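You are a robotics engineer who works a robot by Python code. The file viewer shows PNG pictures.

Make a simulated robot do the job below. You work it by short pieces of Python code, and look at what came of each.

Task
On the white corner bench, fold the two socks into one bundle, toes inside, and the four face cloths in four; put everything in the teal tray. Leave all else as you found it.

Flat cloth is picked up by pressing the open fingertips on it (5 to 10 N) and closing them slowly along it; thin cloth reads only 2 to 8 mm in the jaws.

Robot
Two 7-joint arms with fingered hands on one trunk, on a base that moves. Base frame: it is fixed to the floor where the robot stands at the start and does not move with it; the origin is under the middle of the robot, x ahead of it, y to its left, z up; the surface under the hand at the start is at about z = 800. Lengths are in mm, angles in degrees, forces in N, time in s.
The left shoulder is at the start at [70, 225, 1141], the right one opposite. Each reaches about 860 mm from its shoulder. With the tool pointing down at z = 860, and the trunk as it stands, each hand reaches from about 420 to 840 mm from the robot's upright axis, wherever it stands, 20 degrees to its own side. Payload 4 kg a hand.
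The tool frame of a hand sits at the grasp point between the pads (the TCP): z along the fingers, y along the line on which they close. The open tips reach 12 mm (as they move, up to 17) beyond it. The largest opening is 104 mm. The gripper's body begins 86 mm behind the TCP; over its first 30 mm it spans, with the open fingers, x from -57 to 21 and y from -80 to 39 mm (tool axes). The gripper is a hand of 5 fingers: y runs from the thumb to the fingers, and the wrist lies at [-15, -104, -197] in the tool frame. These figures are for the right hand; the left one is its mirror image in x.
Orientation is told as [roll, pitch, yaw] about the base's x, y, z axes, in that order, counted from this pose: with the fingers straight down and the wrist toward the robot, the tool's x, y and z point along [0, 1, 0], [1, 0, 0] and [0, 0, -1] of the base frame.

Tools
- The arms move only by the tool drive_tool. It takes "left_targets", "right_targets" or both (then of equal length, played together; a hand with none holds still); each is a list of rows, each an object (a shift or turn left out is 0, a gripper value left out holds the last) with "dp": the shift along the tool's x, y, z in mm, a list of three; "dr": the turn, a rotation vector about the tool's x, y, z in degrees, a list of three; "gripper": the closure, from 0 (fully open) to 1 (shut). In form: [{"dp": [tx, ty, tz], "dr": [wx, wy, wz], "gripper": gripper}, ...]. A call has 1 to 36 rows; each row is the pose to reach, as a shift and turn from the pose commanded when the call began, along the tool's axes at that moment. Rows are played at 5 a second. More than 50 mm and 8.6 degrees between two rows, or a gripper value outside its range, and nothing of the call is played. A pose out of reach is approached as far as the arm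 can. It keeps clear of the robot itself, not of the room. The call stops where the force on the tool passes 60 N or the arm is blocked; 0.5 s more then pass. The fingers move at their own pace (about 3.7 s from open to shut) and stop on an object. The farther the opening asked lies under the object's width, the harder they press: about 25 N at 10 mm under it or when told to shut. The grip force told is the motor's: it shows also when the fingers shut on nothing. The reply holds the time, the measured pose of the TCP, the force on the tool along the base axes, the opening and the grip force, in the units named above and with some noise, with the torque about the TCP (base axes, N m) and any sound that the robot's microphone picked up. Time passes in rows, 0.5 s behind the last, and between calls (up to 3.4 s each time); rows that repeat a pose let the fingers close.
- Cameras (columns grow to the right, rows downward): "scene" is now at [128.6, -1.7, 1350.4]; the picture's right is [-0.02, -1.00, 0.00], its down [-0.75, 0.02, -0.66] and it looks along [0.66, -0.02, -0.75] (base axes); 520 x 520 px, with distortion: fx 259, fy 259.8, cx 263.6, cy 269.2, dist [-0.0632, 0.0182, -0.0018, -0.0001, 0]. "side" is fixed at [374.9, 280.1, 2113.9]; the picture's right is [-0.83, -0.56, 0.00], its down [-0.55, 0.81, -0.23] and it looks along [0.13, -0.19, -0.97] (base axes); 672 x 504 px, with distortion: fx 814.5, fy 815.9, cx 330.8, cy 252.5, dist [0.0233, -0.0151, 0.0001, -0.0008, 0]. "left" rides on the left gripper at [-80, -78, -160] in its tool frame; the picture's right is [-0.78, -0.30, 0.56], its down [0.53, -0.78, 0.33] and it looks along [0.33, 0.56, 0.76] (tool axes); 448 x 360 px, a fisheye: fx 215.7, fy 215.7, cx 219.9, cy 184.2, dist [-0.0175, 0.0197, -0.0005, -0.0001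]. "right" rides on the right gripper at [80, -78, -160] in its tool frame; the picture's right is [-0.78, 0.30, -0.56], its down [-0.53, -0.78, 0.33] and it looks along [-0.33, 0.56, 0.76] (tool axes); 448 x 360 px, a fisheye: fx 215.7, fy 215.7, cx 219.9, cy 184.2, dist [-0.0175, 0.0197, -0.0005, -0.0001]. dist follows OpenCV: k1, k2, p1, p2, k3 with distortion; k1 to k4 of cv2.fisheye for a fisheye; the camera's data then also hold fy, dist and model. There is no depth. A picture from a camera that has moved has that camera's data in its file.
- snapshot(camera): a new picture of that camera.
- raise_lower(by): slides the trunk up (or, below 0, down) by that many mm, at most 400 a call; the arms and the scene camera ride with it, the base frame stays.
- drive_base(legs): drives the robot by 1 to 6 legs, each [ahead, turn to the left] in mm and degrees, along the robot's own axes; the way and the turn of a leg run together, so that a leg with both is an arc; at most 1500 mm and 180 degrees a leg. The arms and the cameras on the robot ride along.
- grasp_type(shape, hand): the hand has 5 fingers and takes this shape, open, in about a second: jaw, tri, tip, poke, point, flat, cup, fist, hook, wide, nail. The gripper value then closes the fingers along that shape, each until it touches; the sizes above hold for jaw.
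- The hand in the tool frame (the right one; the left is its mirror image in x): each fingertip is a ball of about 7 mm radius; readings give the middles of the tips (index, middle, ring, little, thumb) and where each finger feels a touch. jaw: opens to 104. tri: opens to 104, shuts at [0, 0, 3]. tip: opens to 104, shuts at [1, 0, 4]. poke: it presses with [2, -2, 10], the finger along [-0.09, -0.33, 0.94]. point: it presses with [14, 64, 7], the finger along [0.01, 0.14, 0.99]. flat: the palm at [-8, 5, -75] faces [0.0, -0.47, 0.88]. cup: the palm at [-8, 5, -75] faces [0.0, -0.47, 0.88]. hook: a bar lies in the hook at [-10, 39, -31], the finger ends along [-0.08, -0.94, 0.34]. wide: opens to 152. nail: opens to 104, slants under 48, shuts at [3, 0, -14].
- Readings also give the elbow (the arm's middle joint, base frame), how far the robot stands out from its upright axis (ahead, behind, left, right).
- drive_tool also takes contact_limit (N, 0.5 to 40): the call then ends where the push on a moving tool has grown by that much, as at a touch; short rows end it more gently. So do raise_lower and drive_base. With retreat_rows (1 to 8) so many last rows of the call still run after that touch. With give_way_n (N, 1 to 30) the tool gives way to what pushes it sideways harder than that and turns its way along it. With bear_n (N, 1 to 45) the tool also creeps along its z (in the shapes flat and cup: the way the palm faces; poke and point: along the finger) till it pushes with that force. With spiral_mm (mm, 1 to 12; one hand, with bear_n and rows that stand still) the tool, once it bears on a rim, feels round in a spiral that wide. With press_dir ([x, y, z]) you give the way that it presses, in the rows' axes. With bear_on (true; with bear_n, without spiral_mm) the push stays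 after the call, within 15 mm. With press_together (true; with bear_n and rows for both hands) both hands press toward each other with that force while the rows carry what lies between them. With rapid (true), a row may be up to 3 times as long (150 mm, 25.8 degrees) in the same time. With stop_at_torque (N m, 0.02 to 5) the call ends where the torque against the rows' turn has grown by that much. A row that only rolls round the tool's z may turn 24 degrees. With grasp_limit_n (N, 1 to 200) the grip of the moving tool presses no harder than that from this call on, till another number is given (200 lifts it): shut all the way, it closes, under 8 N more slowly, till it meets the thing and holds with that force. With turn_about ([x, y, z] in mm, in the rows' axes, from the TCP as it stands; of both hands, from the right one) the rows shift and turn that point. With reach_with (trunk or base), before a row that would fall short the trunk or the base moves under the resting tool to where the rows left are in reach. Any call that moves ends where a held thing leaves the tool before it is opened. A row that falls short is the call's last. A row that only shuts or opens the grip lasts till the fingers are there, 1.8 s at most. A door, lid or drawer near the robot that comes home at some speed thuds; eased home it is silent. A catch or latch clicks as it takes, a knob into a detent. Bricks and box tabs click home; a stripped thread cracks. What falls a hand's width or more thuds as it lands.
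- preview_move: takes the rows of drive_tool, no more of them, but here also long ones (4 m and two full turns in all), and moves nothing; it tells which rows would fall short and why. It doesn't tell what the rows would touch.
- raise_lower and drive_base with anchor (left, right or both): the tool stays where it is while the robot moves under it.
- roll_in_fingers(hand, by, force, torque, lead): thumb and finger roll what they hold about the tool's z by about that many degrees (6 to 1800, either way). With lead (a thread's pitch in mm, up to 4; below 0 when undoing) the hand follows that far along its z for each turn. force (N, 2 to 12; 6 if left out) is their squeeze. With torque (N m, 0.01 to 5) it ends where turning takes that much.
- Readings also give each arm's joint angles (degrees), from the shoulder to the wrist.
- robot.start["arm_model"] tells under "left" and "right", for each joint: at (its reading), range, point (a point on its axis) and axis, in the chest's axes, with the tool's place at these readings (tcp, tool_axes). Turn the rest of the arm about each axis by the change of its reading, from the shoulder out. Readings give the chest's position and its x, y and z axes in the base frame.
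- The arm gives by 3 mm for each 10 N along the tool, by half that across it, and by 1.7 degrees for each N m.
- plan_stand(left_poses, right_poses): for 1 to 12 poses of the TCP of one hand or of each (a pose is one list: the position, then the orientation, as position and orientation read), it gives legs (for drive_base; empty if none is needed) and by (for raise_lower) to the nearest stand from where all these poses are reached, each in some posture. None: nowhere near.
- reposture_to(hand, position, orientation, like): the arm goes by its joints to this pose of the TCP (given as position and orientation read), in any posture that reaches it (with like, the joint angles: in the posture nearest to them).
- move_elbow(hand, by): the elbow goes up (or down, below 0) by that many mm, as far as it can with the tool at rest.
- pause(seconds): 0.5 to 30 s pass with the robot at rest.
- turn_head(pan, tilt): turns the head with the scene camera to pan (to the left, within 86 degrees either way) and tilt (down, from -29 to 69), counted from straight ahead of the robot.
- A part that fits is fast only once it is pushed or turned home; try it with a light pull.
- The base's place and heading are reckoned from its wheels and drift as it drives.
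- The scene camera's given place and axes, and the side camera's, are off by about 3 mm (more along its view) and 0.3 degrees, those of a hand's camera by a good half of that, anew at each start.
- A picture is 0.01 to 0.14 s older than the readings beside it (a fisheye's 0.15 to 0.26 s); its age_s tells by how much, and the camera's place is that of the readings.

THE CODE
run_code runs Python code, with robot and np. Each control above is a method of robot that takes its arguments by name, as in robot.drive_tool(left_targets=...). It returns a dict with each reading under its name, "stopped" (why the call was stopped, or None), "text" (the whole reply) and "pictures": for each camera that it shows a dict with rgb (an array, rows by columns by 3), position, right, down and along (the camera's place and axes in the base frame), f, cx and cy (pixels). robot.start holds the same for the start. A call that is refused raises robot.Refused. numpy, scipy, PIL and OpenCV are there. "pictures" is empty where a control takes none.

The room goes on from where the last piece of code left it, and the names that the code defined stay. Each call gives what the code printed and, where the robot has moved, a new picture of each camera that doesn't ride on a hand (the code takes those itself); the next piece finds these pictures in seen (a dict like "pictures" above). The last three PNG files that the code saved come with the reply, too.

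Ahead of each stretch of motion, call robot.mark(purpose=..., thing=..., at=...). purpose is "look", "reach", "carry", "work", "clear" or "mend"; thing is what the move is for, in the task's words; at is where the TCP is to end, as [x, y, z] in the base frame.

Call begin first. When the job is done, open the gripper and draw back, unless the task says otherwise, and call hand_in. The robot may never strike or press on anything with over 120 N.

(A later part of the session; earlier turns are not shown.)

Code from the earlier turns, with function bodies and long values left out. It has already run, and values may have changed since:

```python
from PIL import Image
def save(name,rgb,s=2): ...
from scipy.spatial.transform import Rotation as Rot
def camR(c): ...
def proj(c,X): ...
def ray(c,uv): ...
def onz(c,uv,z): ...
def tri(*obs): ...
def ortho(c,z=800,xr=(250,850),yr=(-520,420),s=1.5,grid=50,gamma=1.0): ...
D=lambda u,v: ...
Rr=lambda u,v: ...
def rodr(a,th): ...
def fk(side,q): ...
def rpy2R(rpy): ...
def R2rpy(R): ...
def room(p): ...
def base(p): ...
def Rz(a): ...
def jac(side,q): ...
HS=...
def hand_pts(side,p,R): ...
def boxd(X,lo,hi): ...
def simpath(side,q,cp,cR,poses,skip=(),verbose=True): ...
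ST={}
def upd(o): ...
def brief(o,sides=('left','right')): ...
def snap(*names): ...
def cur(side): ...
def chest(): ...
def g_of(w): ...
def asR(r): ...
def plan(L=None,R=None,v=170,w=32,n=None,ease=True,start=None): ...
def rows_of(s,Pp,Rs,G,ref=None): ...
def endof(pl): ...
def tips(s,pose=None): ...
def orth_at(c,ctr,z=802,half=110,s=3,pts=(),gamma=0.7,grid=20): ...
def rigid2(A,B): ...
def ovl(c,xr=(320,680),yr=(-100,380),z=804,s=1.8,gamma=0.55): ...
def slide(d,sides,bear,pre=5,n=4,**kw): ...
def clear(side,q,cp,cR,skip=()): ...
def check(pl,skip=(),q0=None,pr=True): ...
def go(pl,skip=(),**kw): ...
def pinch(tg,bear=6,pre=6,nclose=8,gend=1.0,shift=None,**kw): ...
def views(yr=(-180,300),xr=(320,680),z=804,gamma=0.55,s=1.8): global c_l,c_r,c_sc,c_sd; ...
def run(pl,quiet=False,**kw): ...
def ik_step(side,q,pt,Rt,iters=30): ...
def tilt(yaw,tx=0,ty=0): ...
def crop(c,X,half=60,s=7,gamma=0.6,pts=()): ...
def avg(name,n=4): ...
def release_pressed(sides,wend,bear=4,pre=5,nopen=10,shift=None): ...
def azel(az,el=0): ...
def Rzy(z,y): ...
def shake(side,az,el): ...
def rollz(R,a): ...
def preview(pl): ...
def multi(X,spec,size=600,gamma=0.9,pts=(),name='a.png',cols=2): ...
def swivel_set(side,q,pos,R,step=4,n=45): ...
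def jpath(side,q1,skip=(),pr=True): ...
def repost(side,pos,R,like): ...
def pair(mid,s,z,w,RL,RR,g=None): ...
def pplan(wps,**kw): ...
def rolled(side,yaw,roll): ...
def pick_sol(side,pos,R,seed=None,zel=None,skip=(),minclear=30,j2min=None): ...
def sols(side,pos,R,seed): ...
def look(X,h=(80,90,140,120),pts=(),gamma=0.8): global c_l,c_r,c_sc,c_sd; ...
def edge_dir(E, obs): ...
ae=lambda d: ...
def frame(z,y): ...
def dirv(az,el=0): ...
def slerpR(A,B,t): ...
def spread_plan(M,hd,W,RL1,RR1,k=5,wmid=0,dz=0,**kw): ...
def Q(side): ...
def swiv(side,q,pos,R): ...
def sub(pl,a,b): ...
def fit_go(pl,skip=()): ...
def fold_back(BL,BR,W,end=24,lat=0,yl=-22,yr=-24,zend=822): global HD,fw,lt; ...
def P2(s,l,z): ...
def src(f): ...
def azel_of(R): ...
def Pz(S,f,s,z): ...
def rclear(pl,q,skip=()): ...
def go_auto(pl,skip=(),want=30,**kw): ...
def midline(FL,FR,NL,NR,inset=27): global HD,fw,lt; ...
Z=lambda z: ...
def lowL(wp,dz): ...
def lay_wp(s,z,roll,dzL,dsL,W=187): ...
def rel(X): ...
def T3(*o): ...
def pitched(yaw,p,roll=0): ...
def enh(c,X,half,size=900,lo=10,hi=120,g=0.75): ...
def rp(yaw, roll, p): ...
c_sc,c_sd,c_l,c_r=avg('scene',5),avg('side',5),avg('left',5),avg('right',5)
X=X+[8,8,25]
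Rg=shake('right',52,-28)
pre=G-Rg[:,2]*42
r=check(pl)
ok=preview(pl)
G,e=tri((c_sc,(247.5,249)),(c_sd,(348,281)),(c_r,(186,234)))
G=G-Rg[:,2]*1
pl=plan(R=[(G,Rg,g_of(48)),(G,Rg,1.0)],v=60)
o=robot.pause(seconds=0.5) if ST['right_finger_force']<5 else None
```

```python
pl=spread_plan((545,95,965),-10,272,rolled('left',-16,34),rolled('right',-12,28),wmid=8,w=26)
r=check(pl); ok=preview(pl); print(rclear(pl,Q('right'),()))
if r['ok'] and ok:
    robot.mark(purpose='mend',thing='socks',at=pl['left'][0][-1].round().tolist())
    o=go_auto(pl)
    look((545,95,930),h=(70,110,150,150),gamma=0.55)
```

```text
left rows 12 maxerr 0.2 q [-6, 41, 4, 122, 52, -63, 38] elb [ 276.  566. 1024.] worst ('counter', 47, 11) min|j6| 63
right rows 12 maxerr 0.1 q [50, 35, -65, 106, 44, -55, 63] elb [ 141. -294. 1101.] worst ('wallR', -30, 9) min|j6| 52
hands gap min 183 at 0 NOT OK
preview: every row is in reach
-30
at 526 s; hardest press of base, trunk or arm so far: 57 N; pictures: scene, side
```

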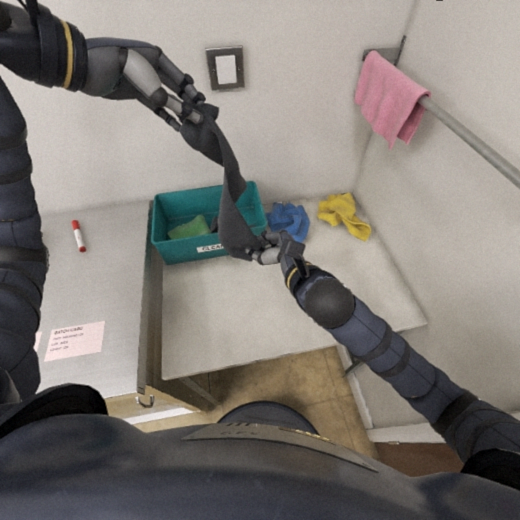

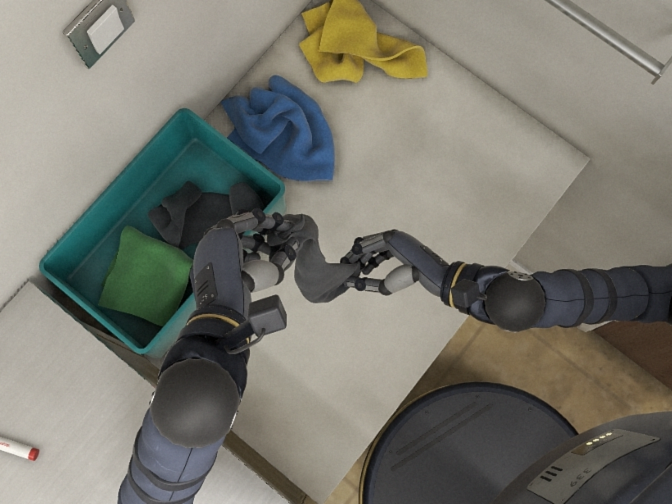

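```python
for M,yr,rr in [((545,130,965),-22,25),((545,135,960),-28,28),((550,140,955),-20,18),((545,140,955),-35,30)]:
    pl=spread_plan(M,-10,272,rolled('left',-16,34),rolled('right',yr,rr),wmid=8,w=26)
    print(M,yr,rr); r=check(pl)
```

```text
(545, 130, 965) -22 25
left rows 13 maxerr 0.2 q [-11, 39, 13, 122, 58, -65, 31] elb [ 254.  570. 1021.] worst ('counter', 53, 10) min|j6| 65
right rows 13 maxerr 0.2 q [45, 26, -62, 110, 27, -70, 75] elb [ 160. -253. 1066.] worst ('wallR', 9, 8) min|j6| 60
hands gap min 182 at 0 OK
(545, 135, 960) -28 28
left rows 13 maxerr 0.2 q [-11, 38, 13, 121, 58, -64, 29] elb [ 250.  570. 1020.] worst ('counter', 53, 10) min|j6| 64
right rows 13 maxerr 0.2 q [41, 24, -60, 111, 21, -72, 81] elb [ 152. -239. 1048.] worst ('wallR', 21, 8) min|j6| 61
hands gap min 182 at 0 OK
(550, 140, 955) -20 18
left rows 13 maxerr 0.2 q [-11, 38, 14, 119, 59, -64, 27] elb [ 250.  569. 1019.] worst ('counter', 52, 12) min|j6| 64
right rows 13 maxerr 0.2 q [47, 22, -65, 106, 25, -75, 72] elb [ 183. -237. 1068.] worst ('wallR', 20, 7) min|j6| 61
hands gap min 181 at 0 OK
(545, 140, 955) -35 30
left rows 13 maxerr 0.2 q [-12, 38, 14, 120, 59, -64, 27] elb [ 245.  570. 1018.] worst ('counter', 53, 12) min|j6| 64
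right rows 13 maxerr 0.1 q [37, 21, -58, 111, 13, -75, 87] elb [ 146. -219. 1029.] worst ('wallR', 37, 7) min|j6| 61
hands gap min 182 at 0 OK
at 526 s; hardest press of base, trunk or arm so far: 57 N; pictures: none, as the robot has not moved
```

```python
pl=spread_plan((545,138,955),-10,272,rolled('left',-16,34),rolled('right',-32,28),wmid=8,w=26)
robot.mark(purpose='mend',thing='socks',at=pl['left'][0][-1].round().tolist())
o=go_auto(pl,want=28)
look((545,138,925),h=(70,110,150,150),gamma=0.55)
```

```text
left rows 13 maxerr 0.2 q [-12, 38, 14, 120, 59, -64, 28] elb [ 246.  570. 1019.] worst ('counter', 54, 9) min|j6| 64
right rows 13 maxerr 0.2 q [39, 22, -59, 111, 16, -75, 84] elb [ 151. -227. 1037.] worst ('wallR', 31, 8) min|j6| 61
hands gap min 182 at 0 OK
t 529.4 stopped: None
  left [568.1, 272.1, 954.5] [-34.1, 0.1, -16.2] F [2.1, 1.6, 1.0] w 7.4 gf 14.6 q [-12, 37, 14, 120, 59, -64, 27] elb [245.0, 567.0, 1017.0]
  right [522.0, 4.6, 954.7] [28.3, -0.1, -32.2] F [-0.3, -3.4, 0.1] w 6.3 gf 14.3 q [39, 22, -60, 111, 16, -74, 85] elb [151.0, -227.0, 1037.0]
  * left joints allow a turn about the tool's z of: [200.0, -130.0]
  * right joints allow a turn about the tool's z of: [100.0, -60.0]
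  * hardest press of base, trunk or arm so far: 57 N
  * stops so far: 2
at 530 s; hardest press of base, trunk or arm so far: 57 N; pictures: scene, side, a.png
```

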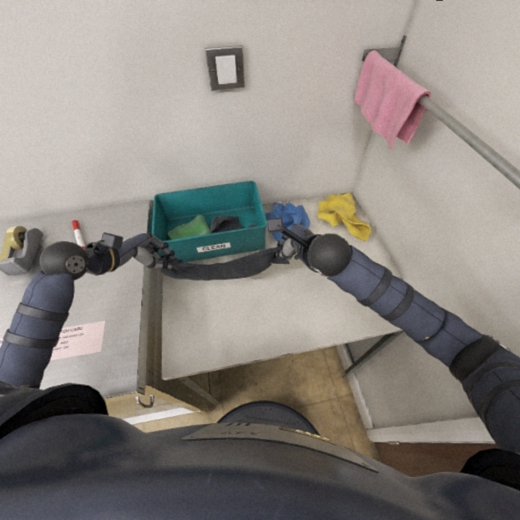

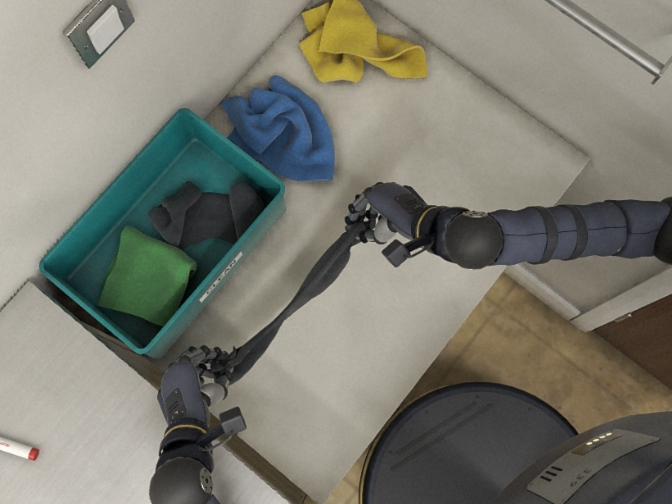

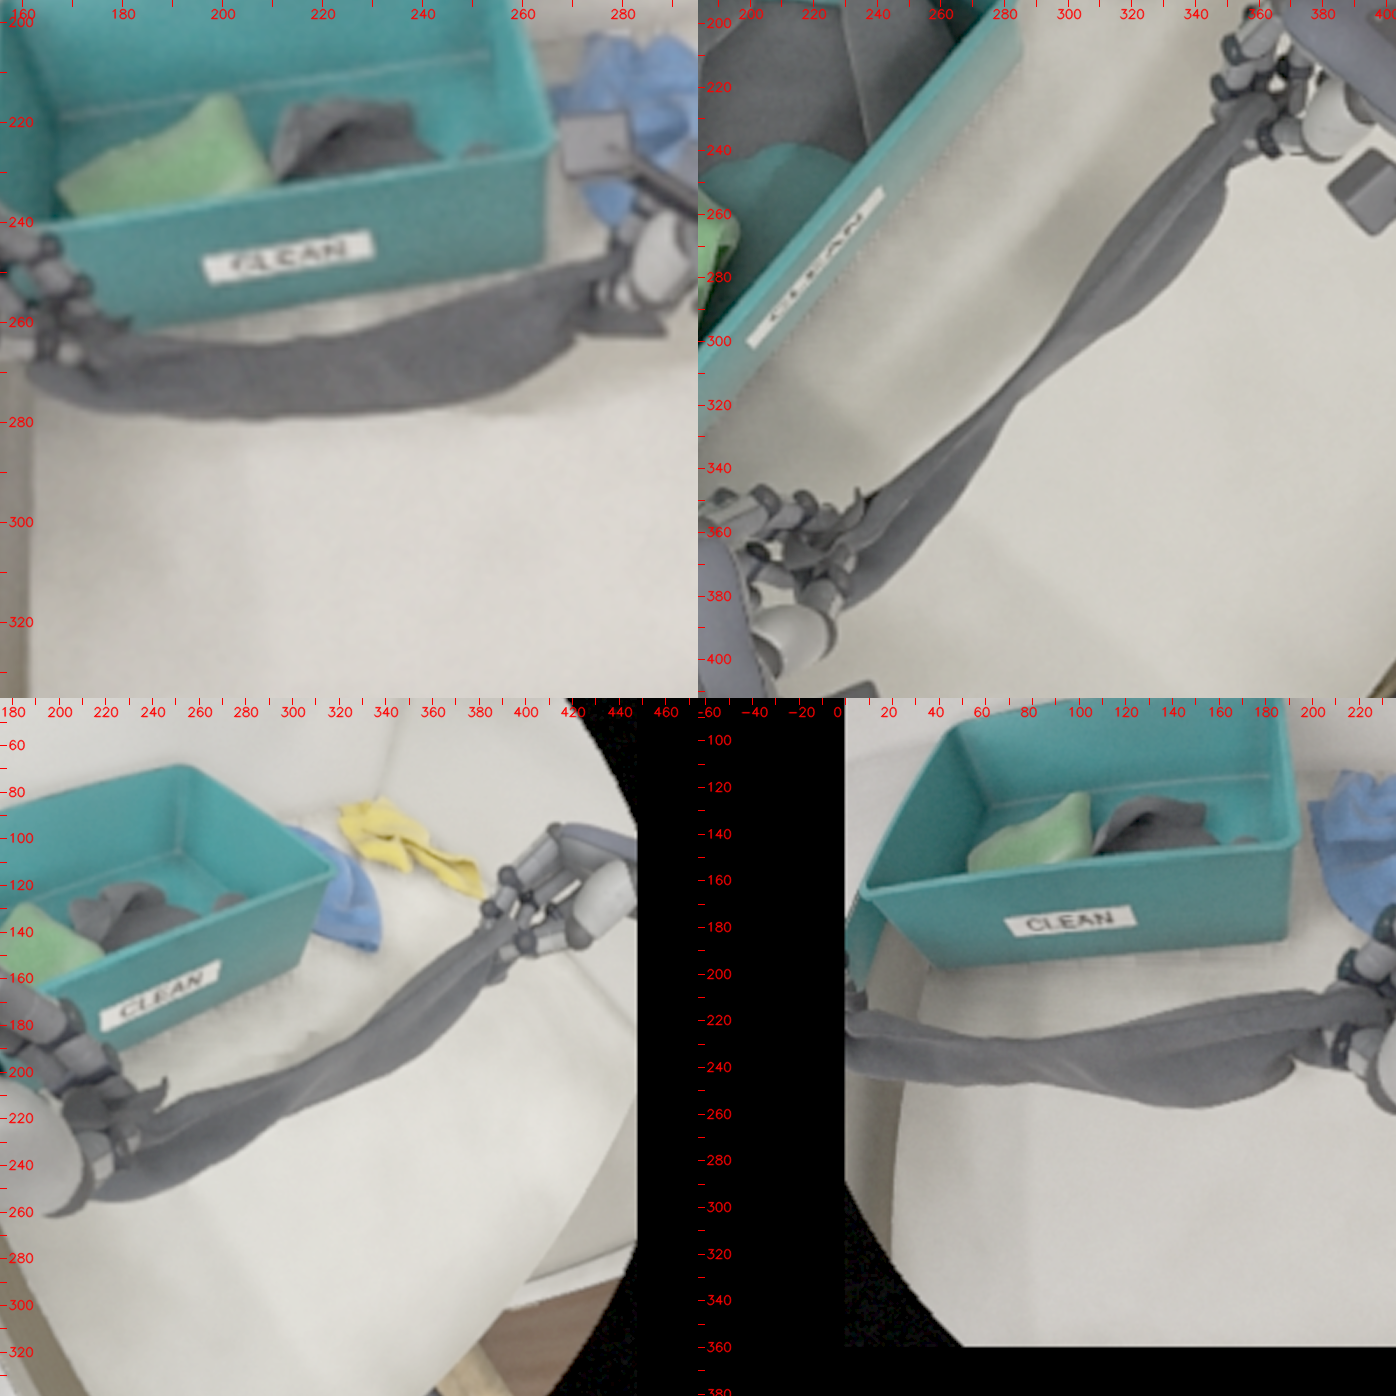

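```python
HD=-10; fw=dirv(HD); lt=dirv(HD+90); M0=np.array([545,134.])
def RP(side,yaw,roll,p): return Rot.from_rotvec(dirv(yaw-90)*p,degrees=True).as_matrix()@rolled(side,yaw,roll)
wps=[pair(M0,s,z,W,RP('left',-16,rl,p),RP('right',yr,rr,p)) for s,z,W,rl,rr,yr,p in [(14,932,272,30,25,-30,0),(-12,906,272,26,22,-28,3),(-48,874,273,20,18,-26,7),(-84,845,274,15,14,-24,10),(-108,829,274,12,12,-24,12)]]
pl=pplan(wps,v=95)
r=check(pl); ok=preview(pl)
if ok:
    robot.mark(purpose='mend',thing='socks',at=pl['left'][0][-1].round().tolist())
    o=go_auto(pl,want=25)
    views(yr=(-120,360),xr=(330,660),gamma=0.45)
```

```text
left rows 12 maxerr 0.1 q [-38, 18, 5, 128, 14, -39, 19] elb [  73.  534. 1016.] worst ('counter', 0, 9) min|j6| 39
right rows 12 maxerr 0.1 q [24, 27, -76, 114, -18, -72, 87] elb [  69. -218. 1000.] worst ('wallR', 36, 5) min|j6| 70
hands gap min 113 at 11 NOT OK
preview: every row is in reach
left rows 12 maxerr 0.1 q [-38, 18, 5, 128, 14, -39, 19] elb [  73.  534. 1016.] worst ('counter', 0, 9) min|j6| 39
right rows 12 maxerr 0.1 q [24, 27, -76, 114, -18, -72, 87] elb [  69. -218. 1000.] worst ('wallR', 36, 5) min|j6| 70
hands gap min 113 at 11 NOT OK
Traceback (most recent call last):
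  File "code235", line 9, in <module>
    o=go_auto(pl,want=25)
  File "code159", line 23, in go_auto
    return go(pl,skip=skip,**kw)
  File "code19", line 37, in go
    if not r['ok']: raise RuntimeError('clearance check failed; nothing moved')
                    ^^^^^^^^^^^^^^^^^^^^^^^^^^^^^^^^^^^^^^^^^^^^^^^^^^^^^^^^^^^
RuntimeError: clearance check failed; nothing moved
at 530 s; hardest press of base, trunk or arm so far: 57 N; pictures: scene, side
```

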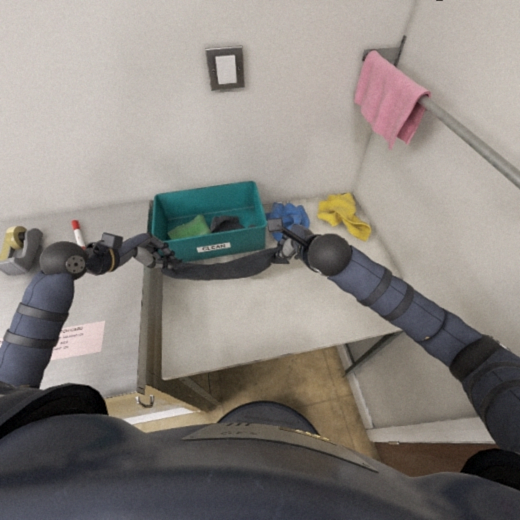

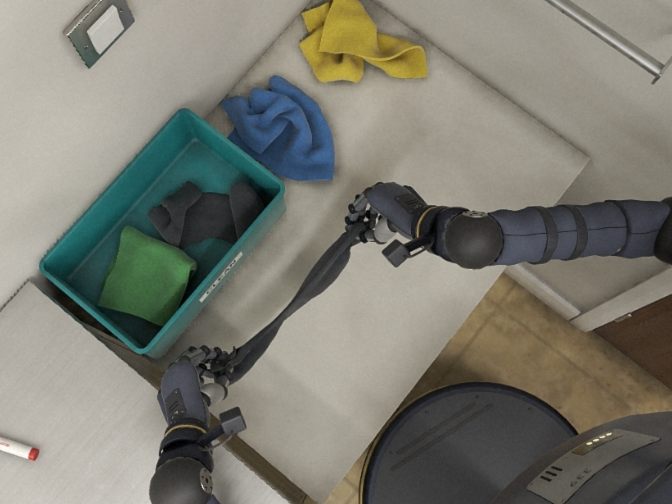

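```python
M0=np.array([552,110.])
wps=[pair(M0,s,z,W,RP('left',-16,rl,p),RP('right',yr,rr,p)) for s,z,W,rl,rr,yr,p in [(14,932,272,28,23,-32,0),(-12,906,272,22,18,-30,2),(-48,874,273,16,14,-28,5),(-84,845,274,11,11,-26,7),(-108,829,274,9,10,-26,8)]]
pl=pplan(wps,v=95)
robot.mark(purpose='mend',thing='socks',at=pl['left'][0][-1].round().tolist())
o=go_auto(pl,want=25)
views(yr=(-120,360),xr=(330,660),gamma=0.45)
```

```text
left rows 13 maxerr 0.2 q [-31, 23, -3, 128, 4, -50, 31] elb [ 116.  539. 1003.] worst ('counter', 27, 12) min|j6| 50
right rows 13 maxerr 0.1 q [27, 28, -75, 113, -10, -75, 86] elb [  82. -230. 1010.] worst ('wallR', 29, 10) min|j6| 73
hands gap min 96 at 12 OK
t 532.9 stopped: None
  left [468.9, 263.4, 829.9] [-9.0, -7.7, -15.7] F [2.3, 0.0, -0.1] w 7.4 gf 15.0 q [-31, 22, -3, 129, 4, -50, 31] elb [115.0, 538.0, 1002.0]
  right [420.6, -7.0, 829.8] [9.8, -7.7, -25.8] F [1.0, -1.1, -0.2] w 5.5 gf 13.6 q [27, 29, -75, 113, -9, -75, 85] elb [82.0, -231.0, 1011.0]
  * left joints allow a turn about the tool's z of: [60.0, -40.0]
  * right joints allow a turn about the tool's z of: [70.0, -350.0]
  * hardest press of base, trunk or arm so far: 57 N
  * stops so far: 2
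at 533 s; hardest press of base, trunk or arm so far: 57 N; pictures: scene, side, hands.png, o1.png
```

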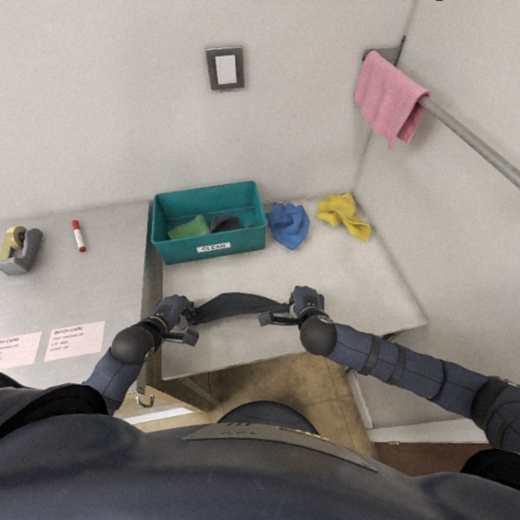

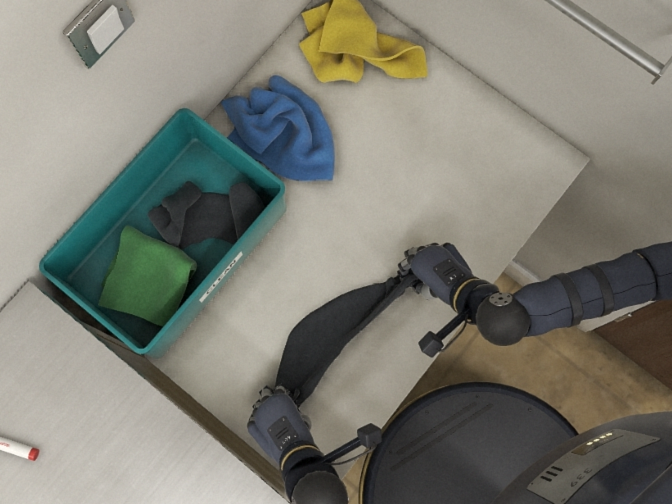

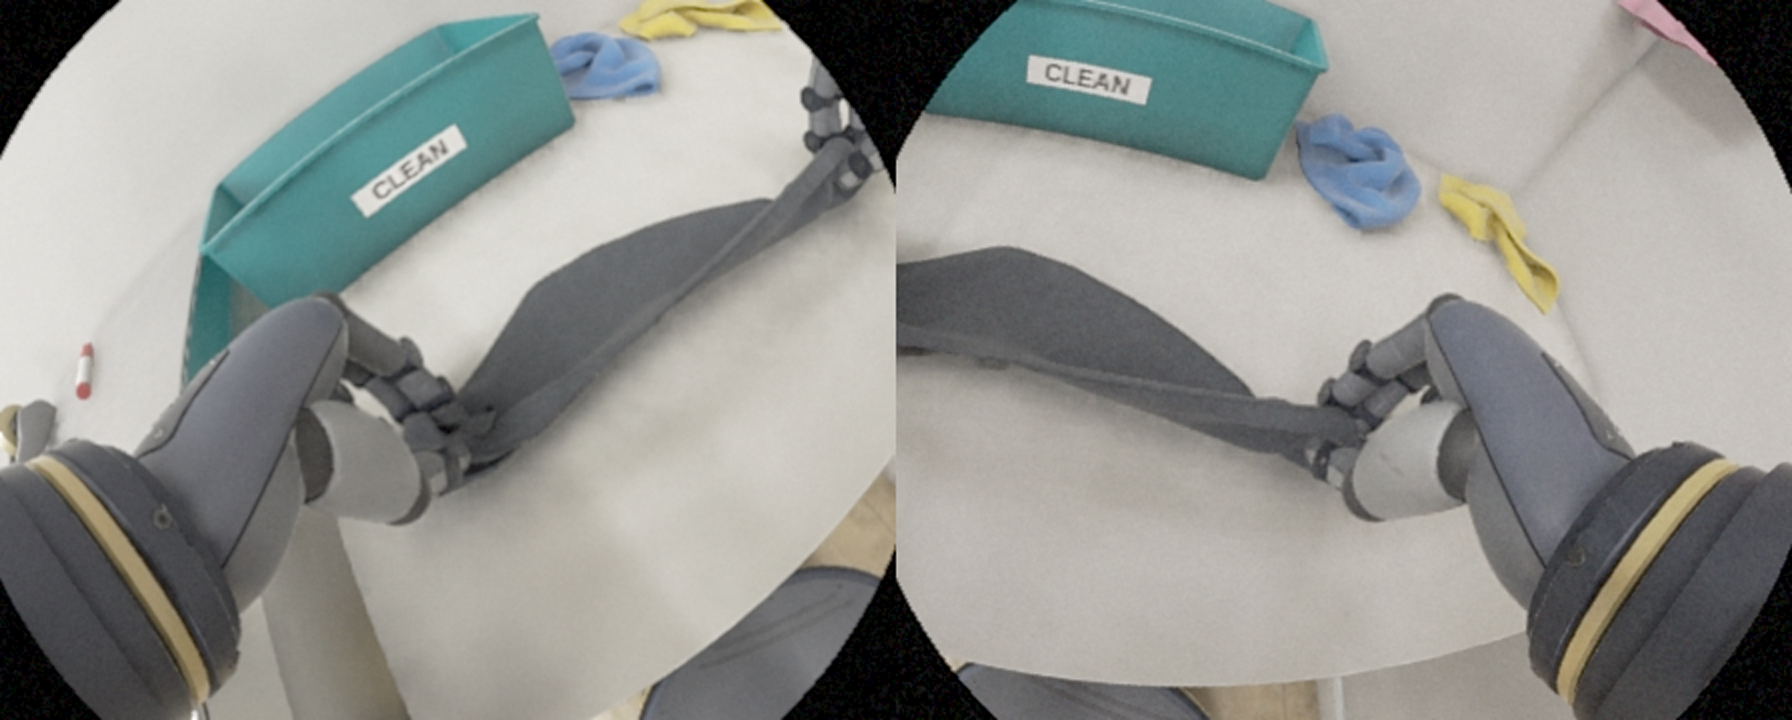

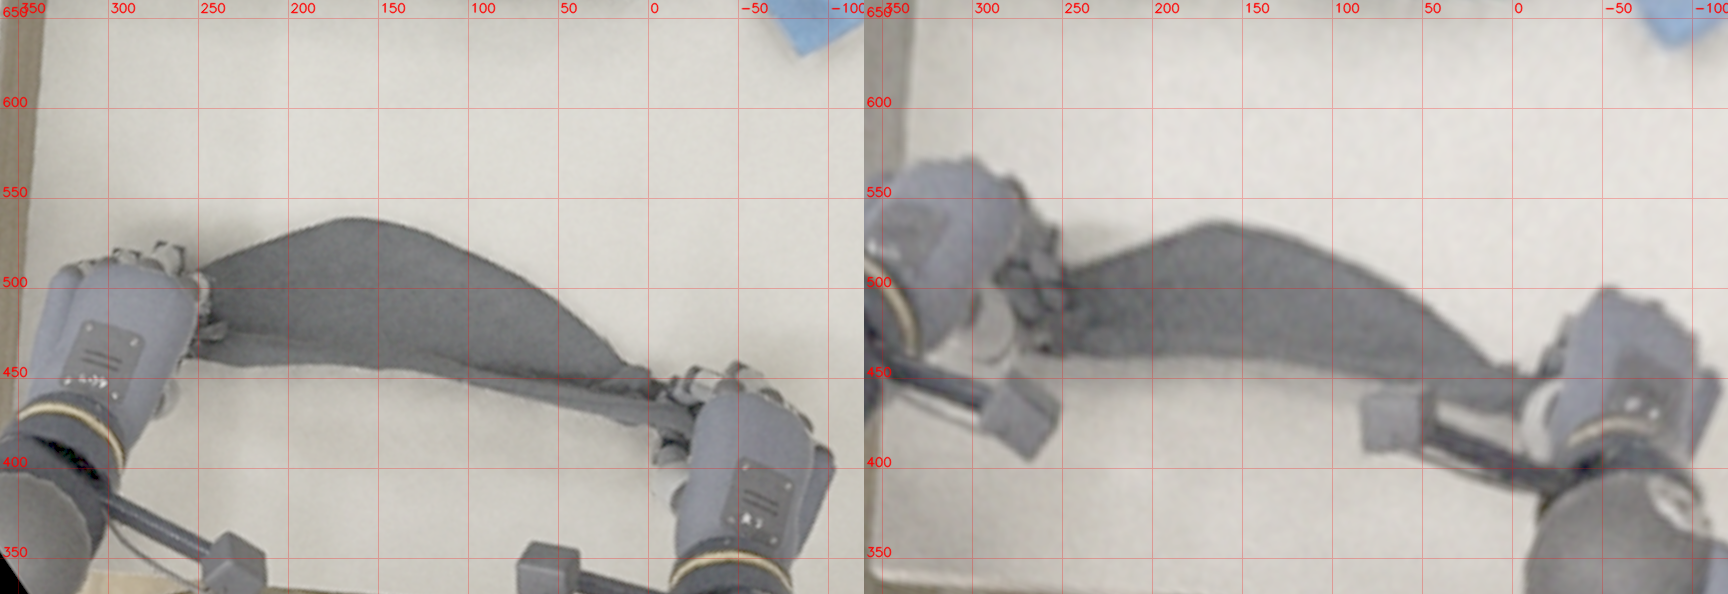

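```python
pL,RL=cur('left'); pR,RR=cur('right')
pl=plan(L=[(pL-fw*30+Z(2),RL,g_of(44))],R=[(pR-fw*28+Z(3),RR,g_of(42))],n=8,ease=False)
robot.mark(purpose='clear',thing='socks',at=(pL-fw*30+Z(2)).round().tolist())
o=go(pl)
views(yr=(-120,360),xr=(330,660),gamma=0.45)
```

```text
left rows 8 maxerr 0.0 q [-37, 21, -3, 132, 1, -48, 32] elb [  86.  543. 1016.] worst ('counter', 25, 6) min|j6| 48
right rows 8 maxerr 0.0 q [25, 31, -76, 118, -12, -77, 86] elb [  65. -234. 1009.] worst ('wallR', 24, 6) min|j6| 75
hands gap min 96 at 0 OK
t 534.9 stopped: None
  left [439.9, 269.1, 831.4] [-9.0, -7.8, -15.7] F [3.0, 1.4, -1.0] w 42.5 gf 0.1 q [-37, 21, -3, 132, 2, -48, 31] elb [85.0, 543.0, 1015.0]
  right [393.0, -1.9, 832.5] [9.8, -7.6, -25.8] F [1.2, -2.4, -1.3] w 38.9 gf 0.0 q [25, 31, -77, 118, -12, -78, 87] elb [66.0, -235.0, 1009.0]
  * left joints allow a turn about the tool's z of: [60.0, -30.0]
  * right joints allow a turn about the tool's z of: [70.0, -350.0]
  * hardest press of base, trunk or arm so far: 57 N
  * stops so far: 2
at 535 s; hardest press of base, trunk or arm so far: 57 N; pictures: scene, side, hands.png, o1.png
```

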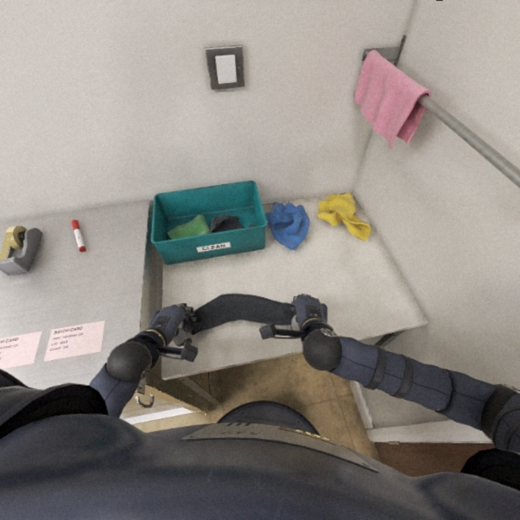

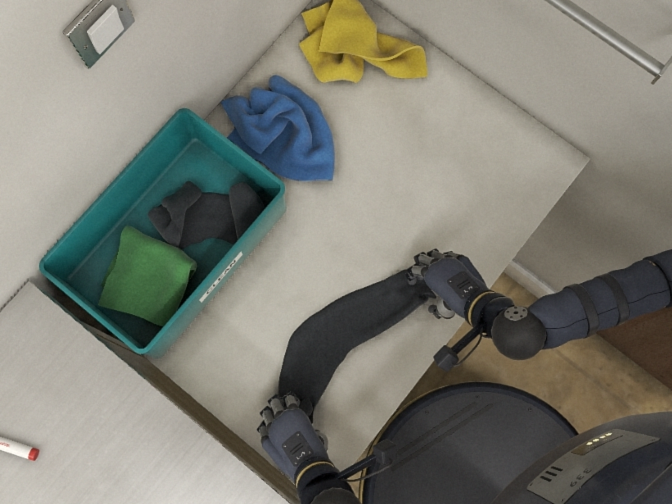

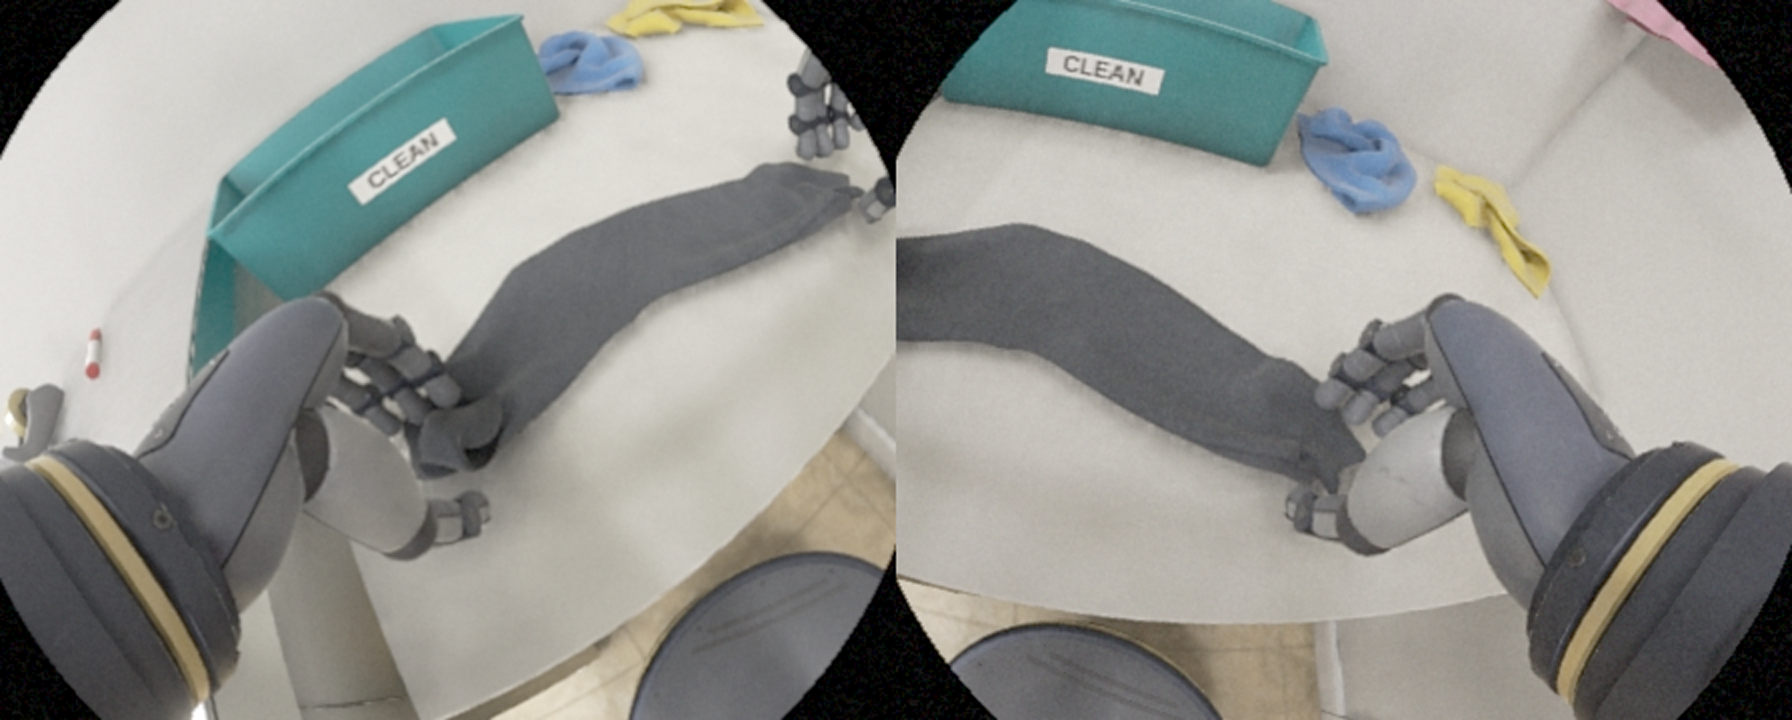

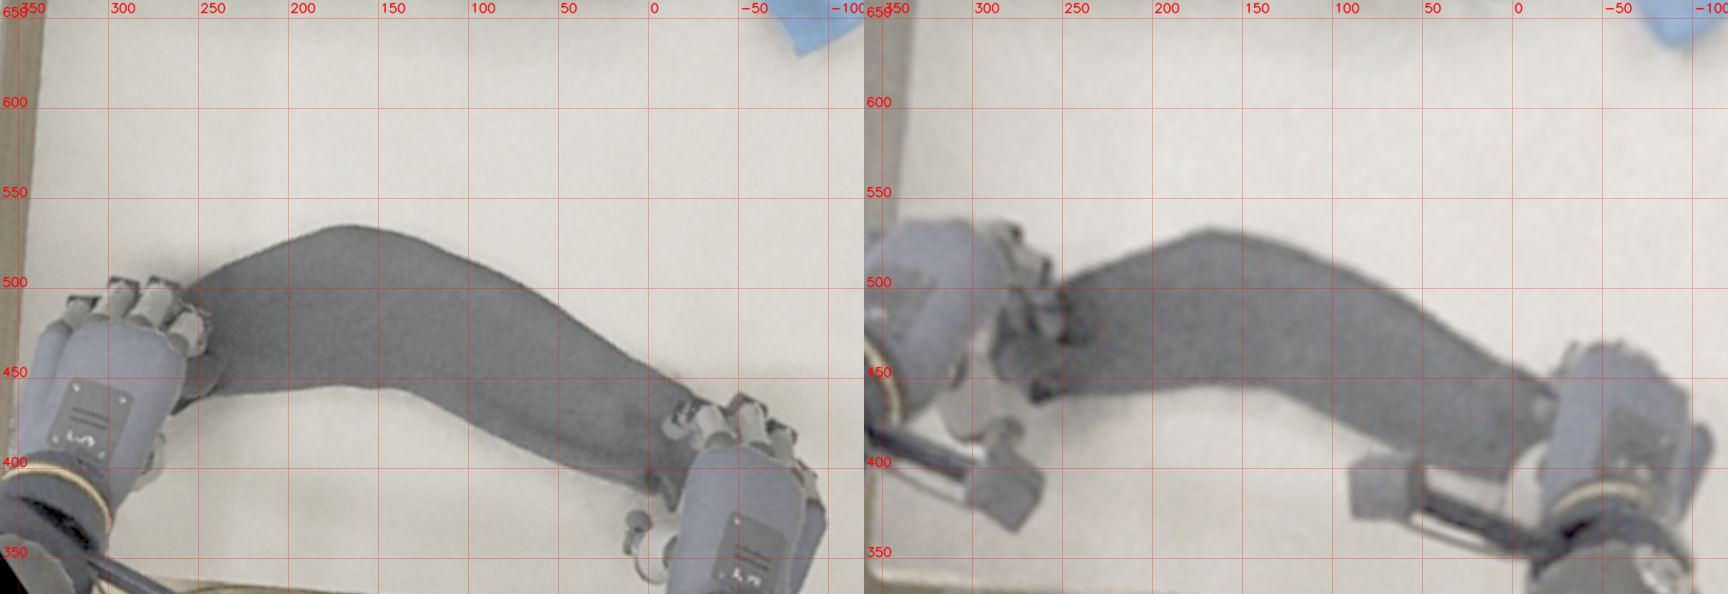

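```python
c_sc,c_sd,c_l,c_r=avg('scene',6),avg('side',6),avg('left',8),avg('right',6)
X=(452,265,820)
Image.fromarray(np.hstack([enh(c_sc,X,22,640,hi=130),enh(c_sd,X,40,640,hi=130),enh(c_l,X,45,640,hi=140)])).save('a.png')
print(tips('left').round())
```

```text
[[466. 255. 832.]
 [471. 271. 830.]
 [475. 288. 831.]
 [482. 304. 841.]
 [412. 277. 824.]]
at 535 s; hardest press of base, trunk or arm so far: 57 N; pictures: a.png
```

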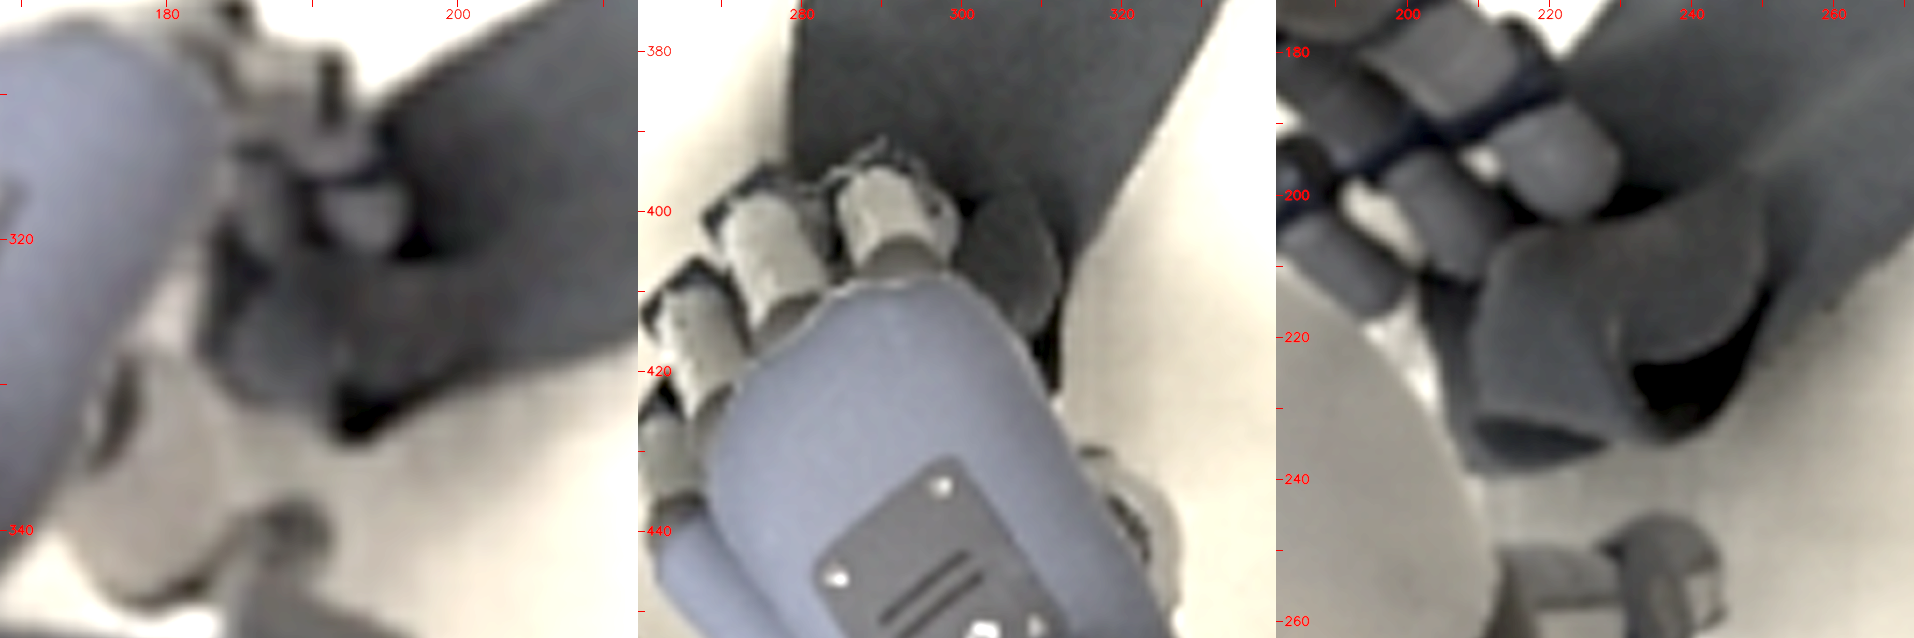

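```python
pL,RL=cur('left'); pR,RR=cur('right')
pl=plan(L=[(pL+[6,-2,45],RP('left',-17,9,5),g_of(44)),((560,215,960),rolled('left',-32,8),g_of(44)),((700,165,972),rolled('left',-48,5),g_of(44)),((785,125,915),rolled('left',-52,3),g_of(44))],
        R=[(pR+[6,-2,45],RP('right',-27,11,5),g_of(40)),((470,-25,930),rolled('right',-38,28),g_of(40)),((505,-45,965),shake('right',42,-40),g_of(40)),((510,-48,970),shake('right',42,-38),g_of(40))],v=170,w=32)
robot.mark(purpose='mend',thing='socks',at=[785,125,915])
o=go_auto(pl,want=20)
c_l=avg('left',10); c_sc=avg('scene',6); c_sd=avg('side',6)
Image.fromarray(np.hstack([enh(c_l,(770,75,820),85,1000,hi=110),enh(c_sc,(770,75,820),30,1000,hi=110)[:,100:900]])).save('a.png')
```

```text
elbow (35, array([  44.8022054 , -216.73916497,  993.26207262]))
t 535.7 stopped: None
  right [393.6, -2.0, 832.6] [9.8, -7.6, -25.7] F [0.6, -2.8, -1.5] w 39.2 gf 0.0 q [20, 30, -71, 118, -13, -76, 82] elb [51.0, -222.0, 998.0]
  * hardest press of base, trunk or arm so far: 57 N
  * stops so far: 2
left rows 15 maxerr 0.0 q [50, 21, -24, 54, 49, -65, -24] elb [ 466.  366. 1086.] worst ('counter', 23, 5) min|j6| 51
right rows 15 maxerr 0.0 q [19, 28, -44, 118, 2, -57, 101] elb [  52. -218.  995.] worst ('wallR', 29, 3) min|j6| 57
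hands gap min 98 at 0 OK
t 539.2 stopped: None
  left [784.0, 123.3, 916.3] [-3.1, -0.1, -52.2] F [0.5, 1.3, -0.3] w 42.5 gf 0.1 q [50, 21, -23, 54, 49, -65, -24] elb [466.0, 365.0, 1086.0]
  right [509.2, -48.0, 970.2] [51.8, -0.3, -48.1] F [0.0, -1.6, -1.0] w 40.0 gf 0.0 q [17, 27, -43, 118, 2, -57, 99] elb [50.0, -211.0, 991.0]
  * left joints allow a turn about the tool's z of: [30.0, -110.0]
  * right joints allow a turn about the tool's z of: [110.0, -340.0]
  * hardest press of base, trunk or arm so far: 57 N
  * stops so far: 2
at 539 s; hardest press of base, trunk or arm so far: 57 N; pictures: scene, side, a.png
```

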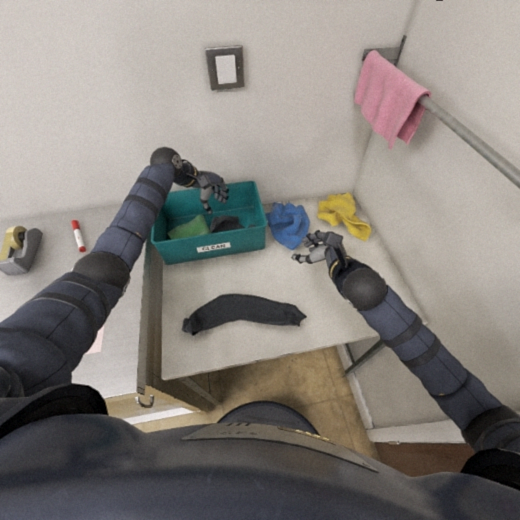

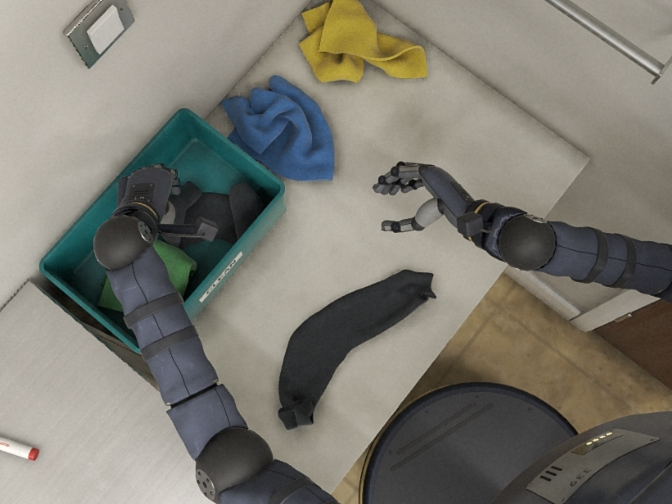

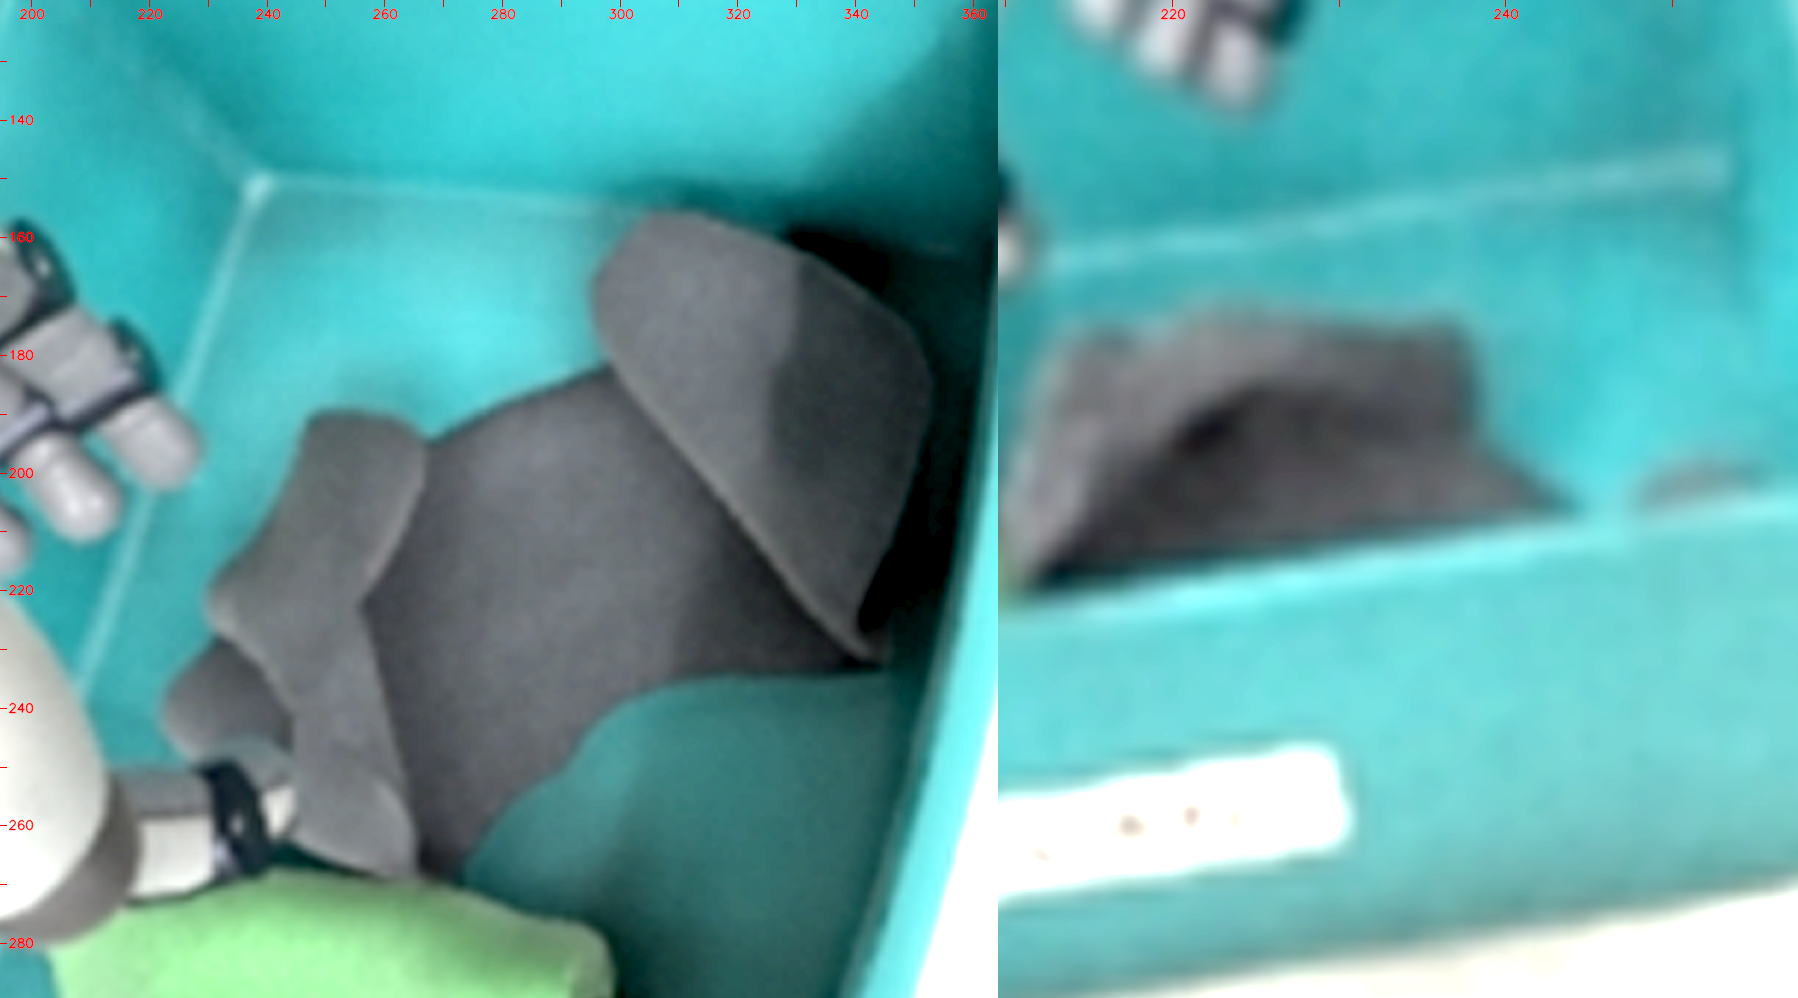

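```python
for nm,obs in [('end far',[(c_l,(247,190)),(c_sc,(237.5,215))]),('end near',[(c_l,(267,194)),(c_sc,(238,221))]),('apex near',[(c_l,(256,222)),(c_sc,(225,219))]),('apex far',[(c_l,(230,222)),(c_sc,(224,214))])]:
    X,e=tri(*obs); print(nm,X.round(),e)
print([ (px,onz(c_sd,px,z).round()) for px,z in [((188,181),825),((201,192),825),((186,209),850),((163,203),850)]])
print(HS)
```

```text
end far [830.  53. 811.] [1.8, 0.7]
end near [793.  59. 818.] [1.7, 0.7]
apex near [786. 103. 848.] [2.2, 0.8]
apex far [838. 103. 821.] [3.9, 1.5]
[((188, 181), array([821.,  57., 825.])), ((201, 192), array([791.,  60., 825.])), ((186, 209), array([787., 101., 850.])), ((163, 203), array([823., 114., 850.]))]
[([0, -25, -10], 12), ([6, 25, -5], 10), ([-28, 25, -8], 10), ([-45, 30, -30], 12), ([-15, 25, -60], 22), ([-42, 20, -70], 18), ([5, 20, -70], 20), ([0, -40, -55], 18), ([0, -40, -90], 25), ([-15, -15, -105], 38), ([-15, -50, -130], 42), ([-15, -104, -197], 48), ([85, -85, -170], 26), ([45, -85, -170], 14)]
at 539 s; hardest press of base, trunk or arm so far: 57 N; pictures: none, as the robot has not moved
```

```python
RL=RP('left',-4,0,6)
pl=plan(L=[((800,92,890),RP('left',-20,1,4),g_of(48)),((806,80,862),RL,g_of(50)),((806,80,832),RL,g_of(50))],v=80,w=36)
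r=check(pl); ok=preview(pl)
if r['ok'] and ok:
    robot.mark(purpose='mend',thing='socks',at=[806,80,832])
    o=go(pl)
    c_l=avg('left',8); c_sc=avg('scene',4); c_sd=avg('side',4)
    multi(np.array([806,78,830.]),[(c_sc,24),(c_sd,50),(c_l,60)],size=640,gamma=0.5,cols=3)
```

```text
left rows 11 maxerr 0.1 q [47, 6, -27, 42, -6, -51, 45] elb [ 434.  285. 1063.] worst ('trayB', 25, 4) min|j6| 51
hands gap min 150 at 10 OK
preview: every row is in reach
left rows 11 maxerr 0.1 q [47, 6, -27, 42, -6, -51, 45] elb [ 434.  285. 1063.] worst ('trayB', 25, 4) min|j6| 51
hands gap min 150 at 10 OK
t 541.9 stopped: None
  left [806.2, 81.1, 832.3] [0.1, -6.1, -4.1] F [0.0, 0.7, 0.8] w 48.8 gf 0.1 q [47, 5, -26, 42, -6, -51, 44] elb [433.0, 284.0, 1061.0]
  * left joints allow a turn about the tool's z of: [50.0, -30.0]
  * hardest press of base, trunk or arm so far: 57 N
  * stops so far: 2
at 542 s; hardest press of base, trunk or arm so far: 57 N; pictures: scene, side, a.png
```

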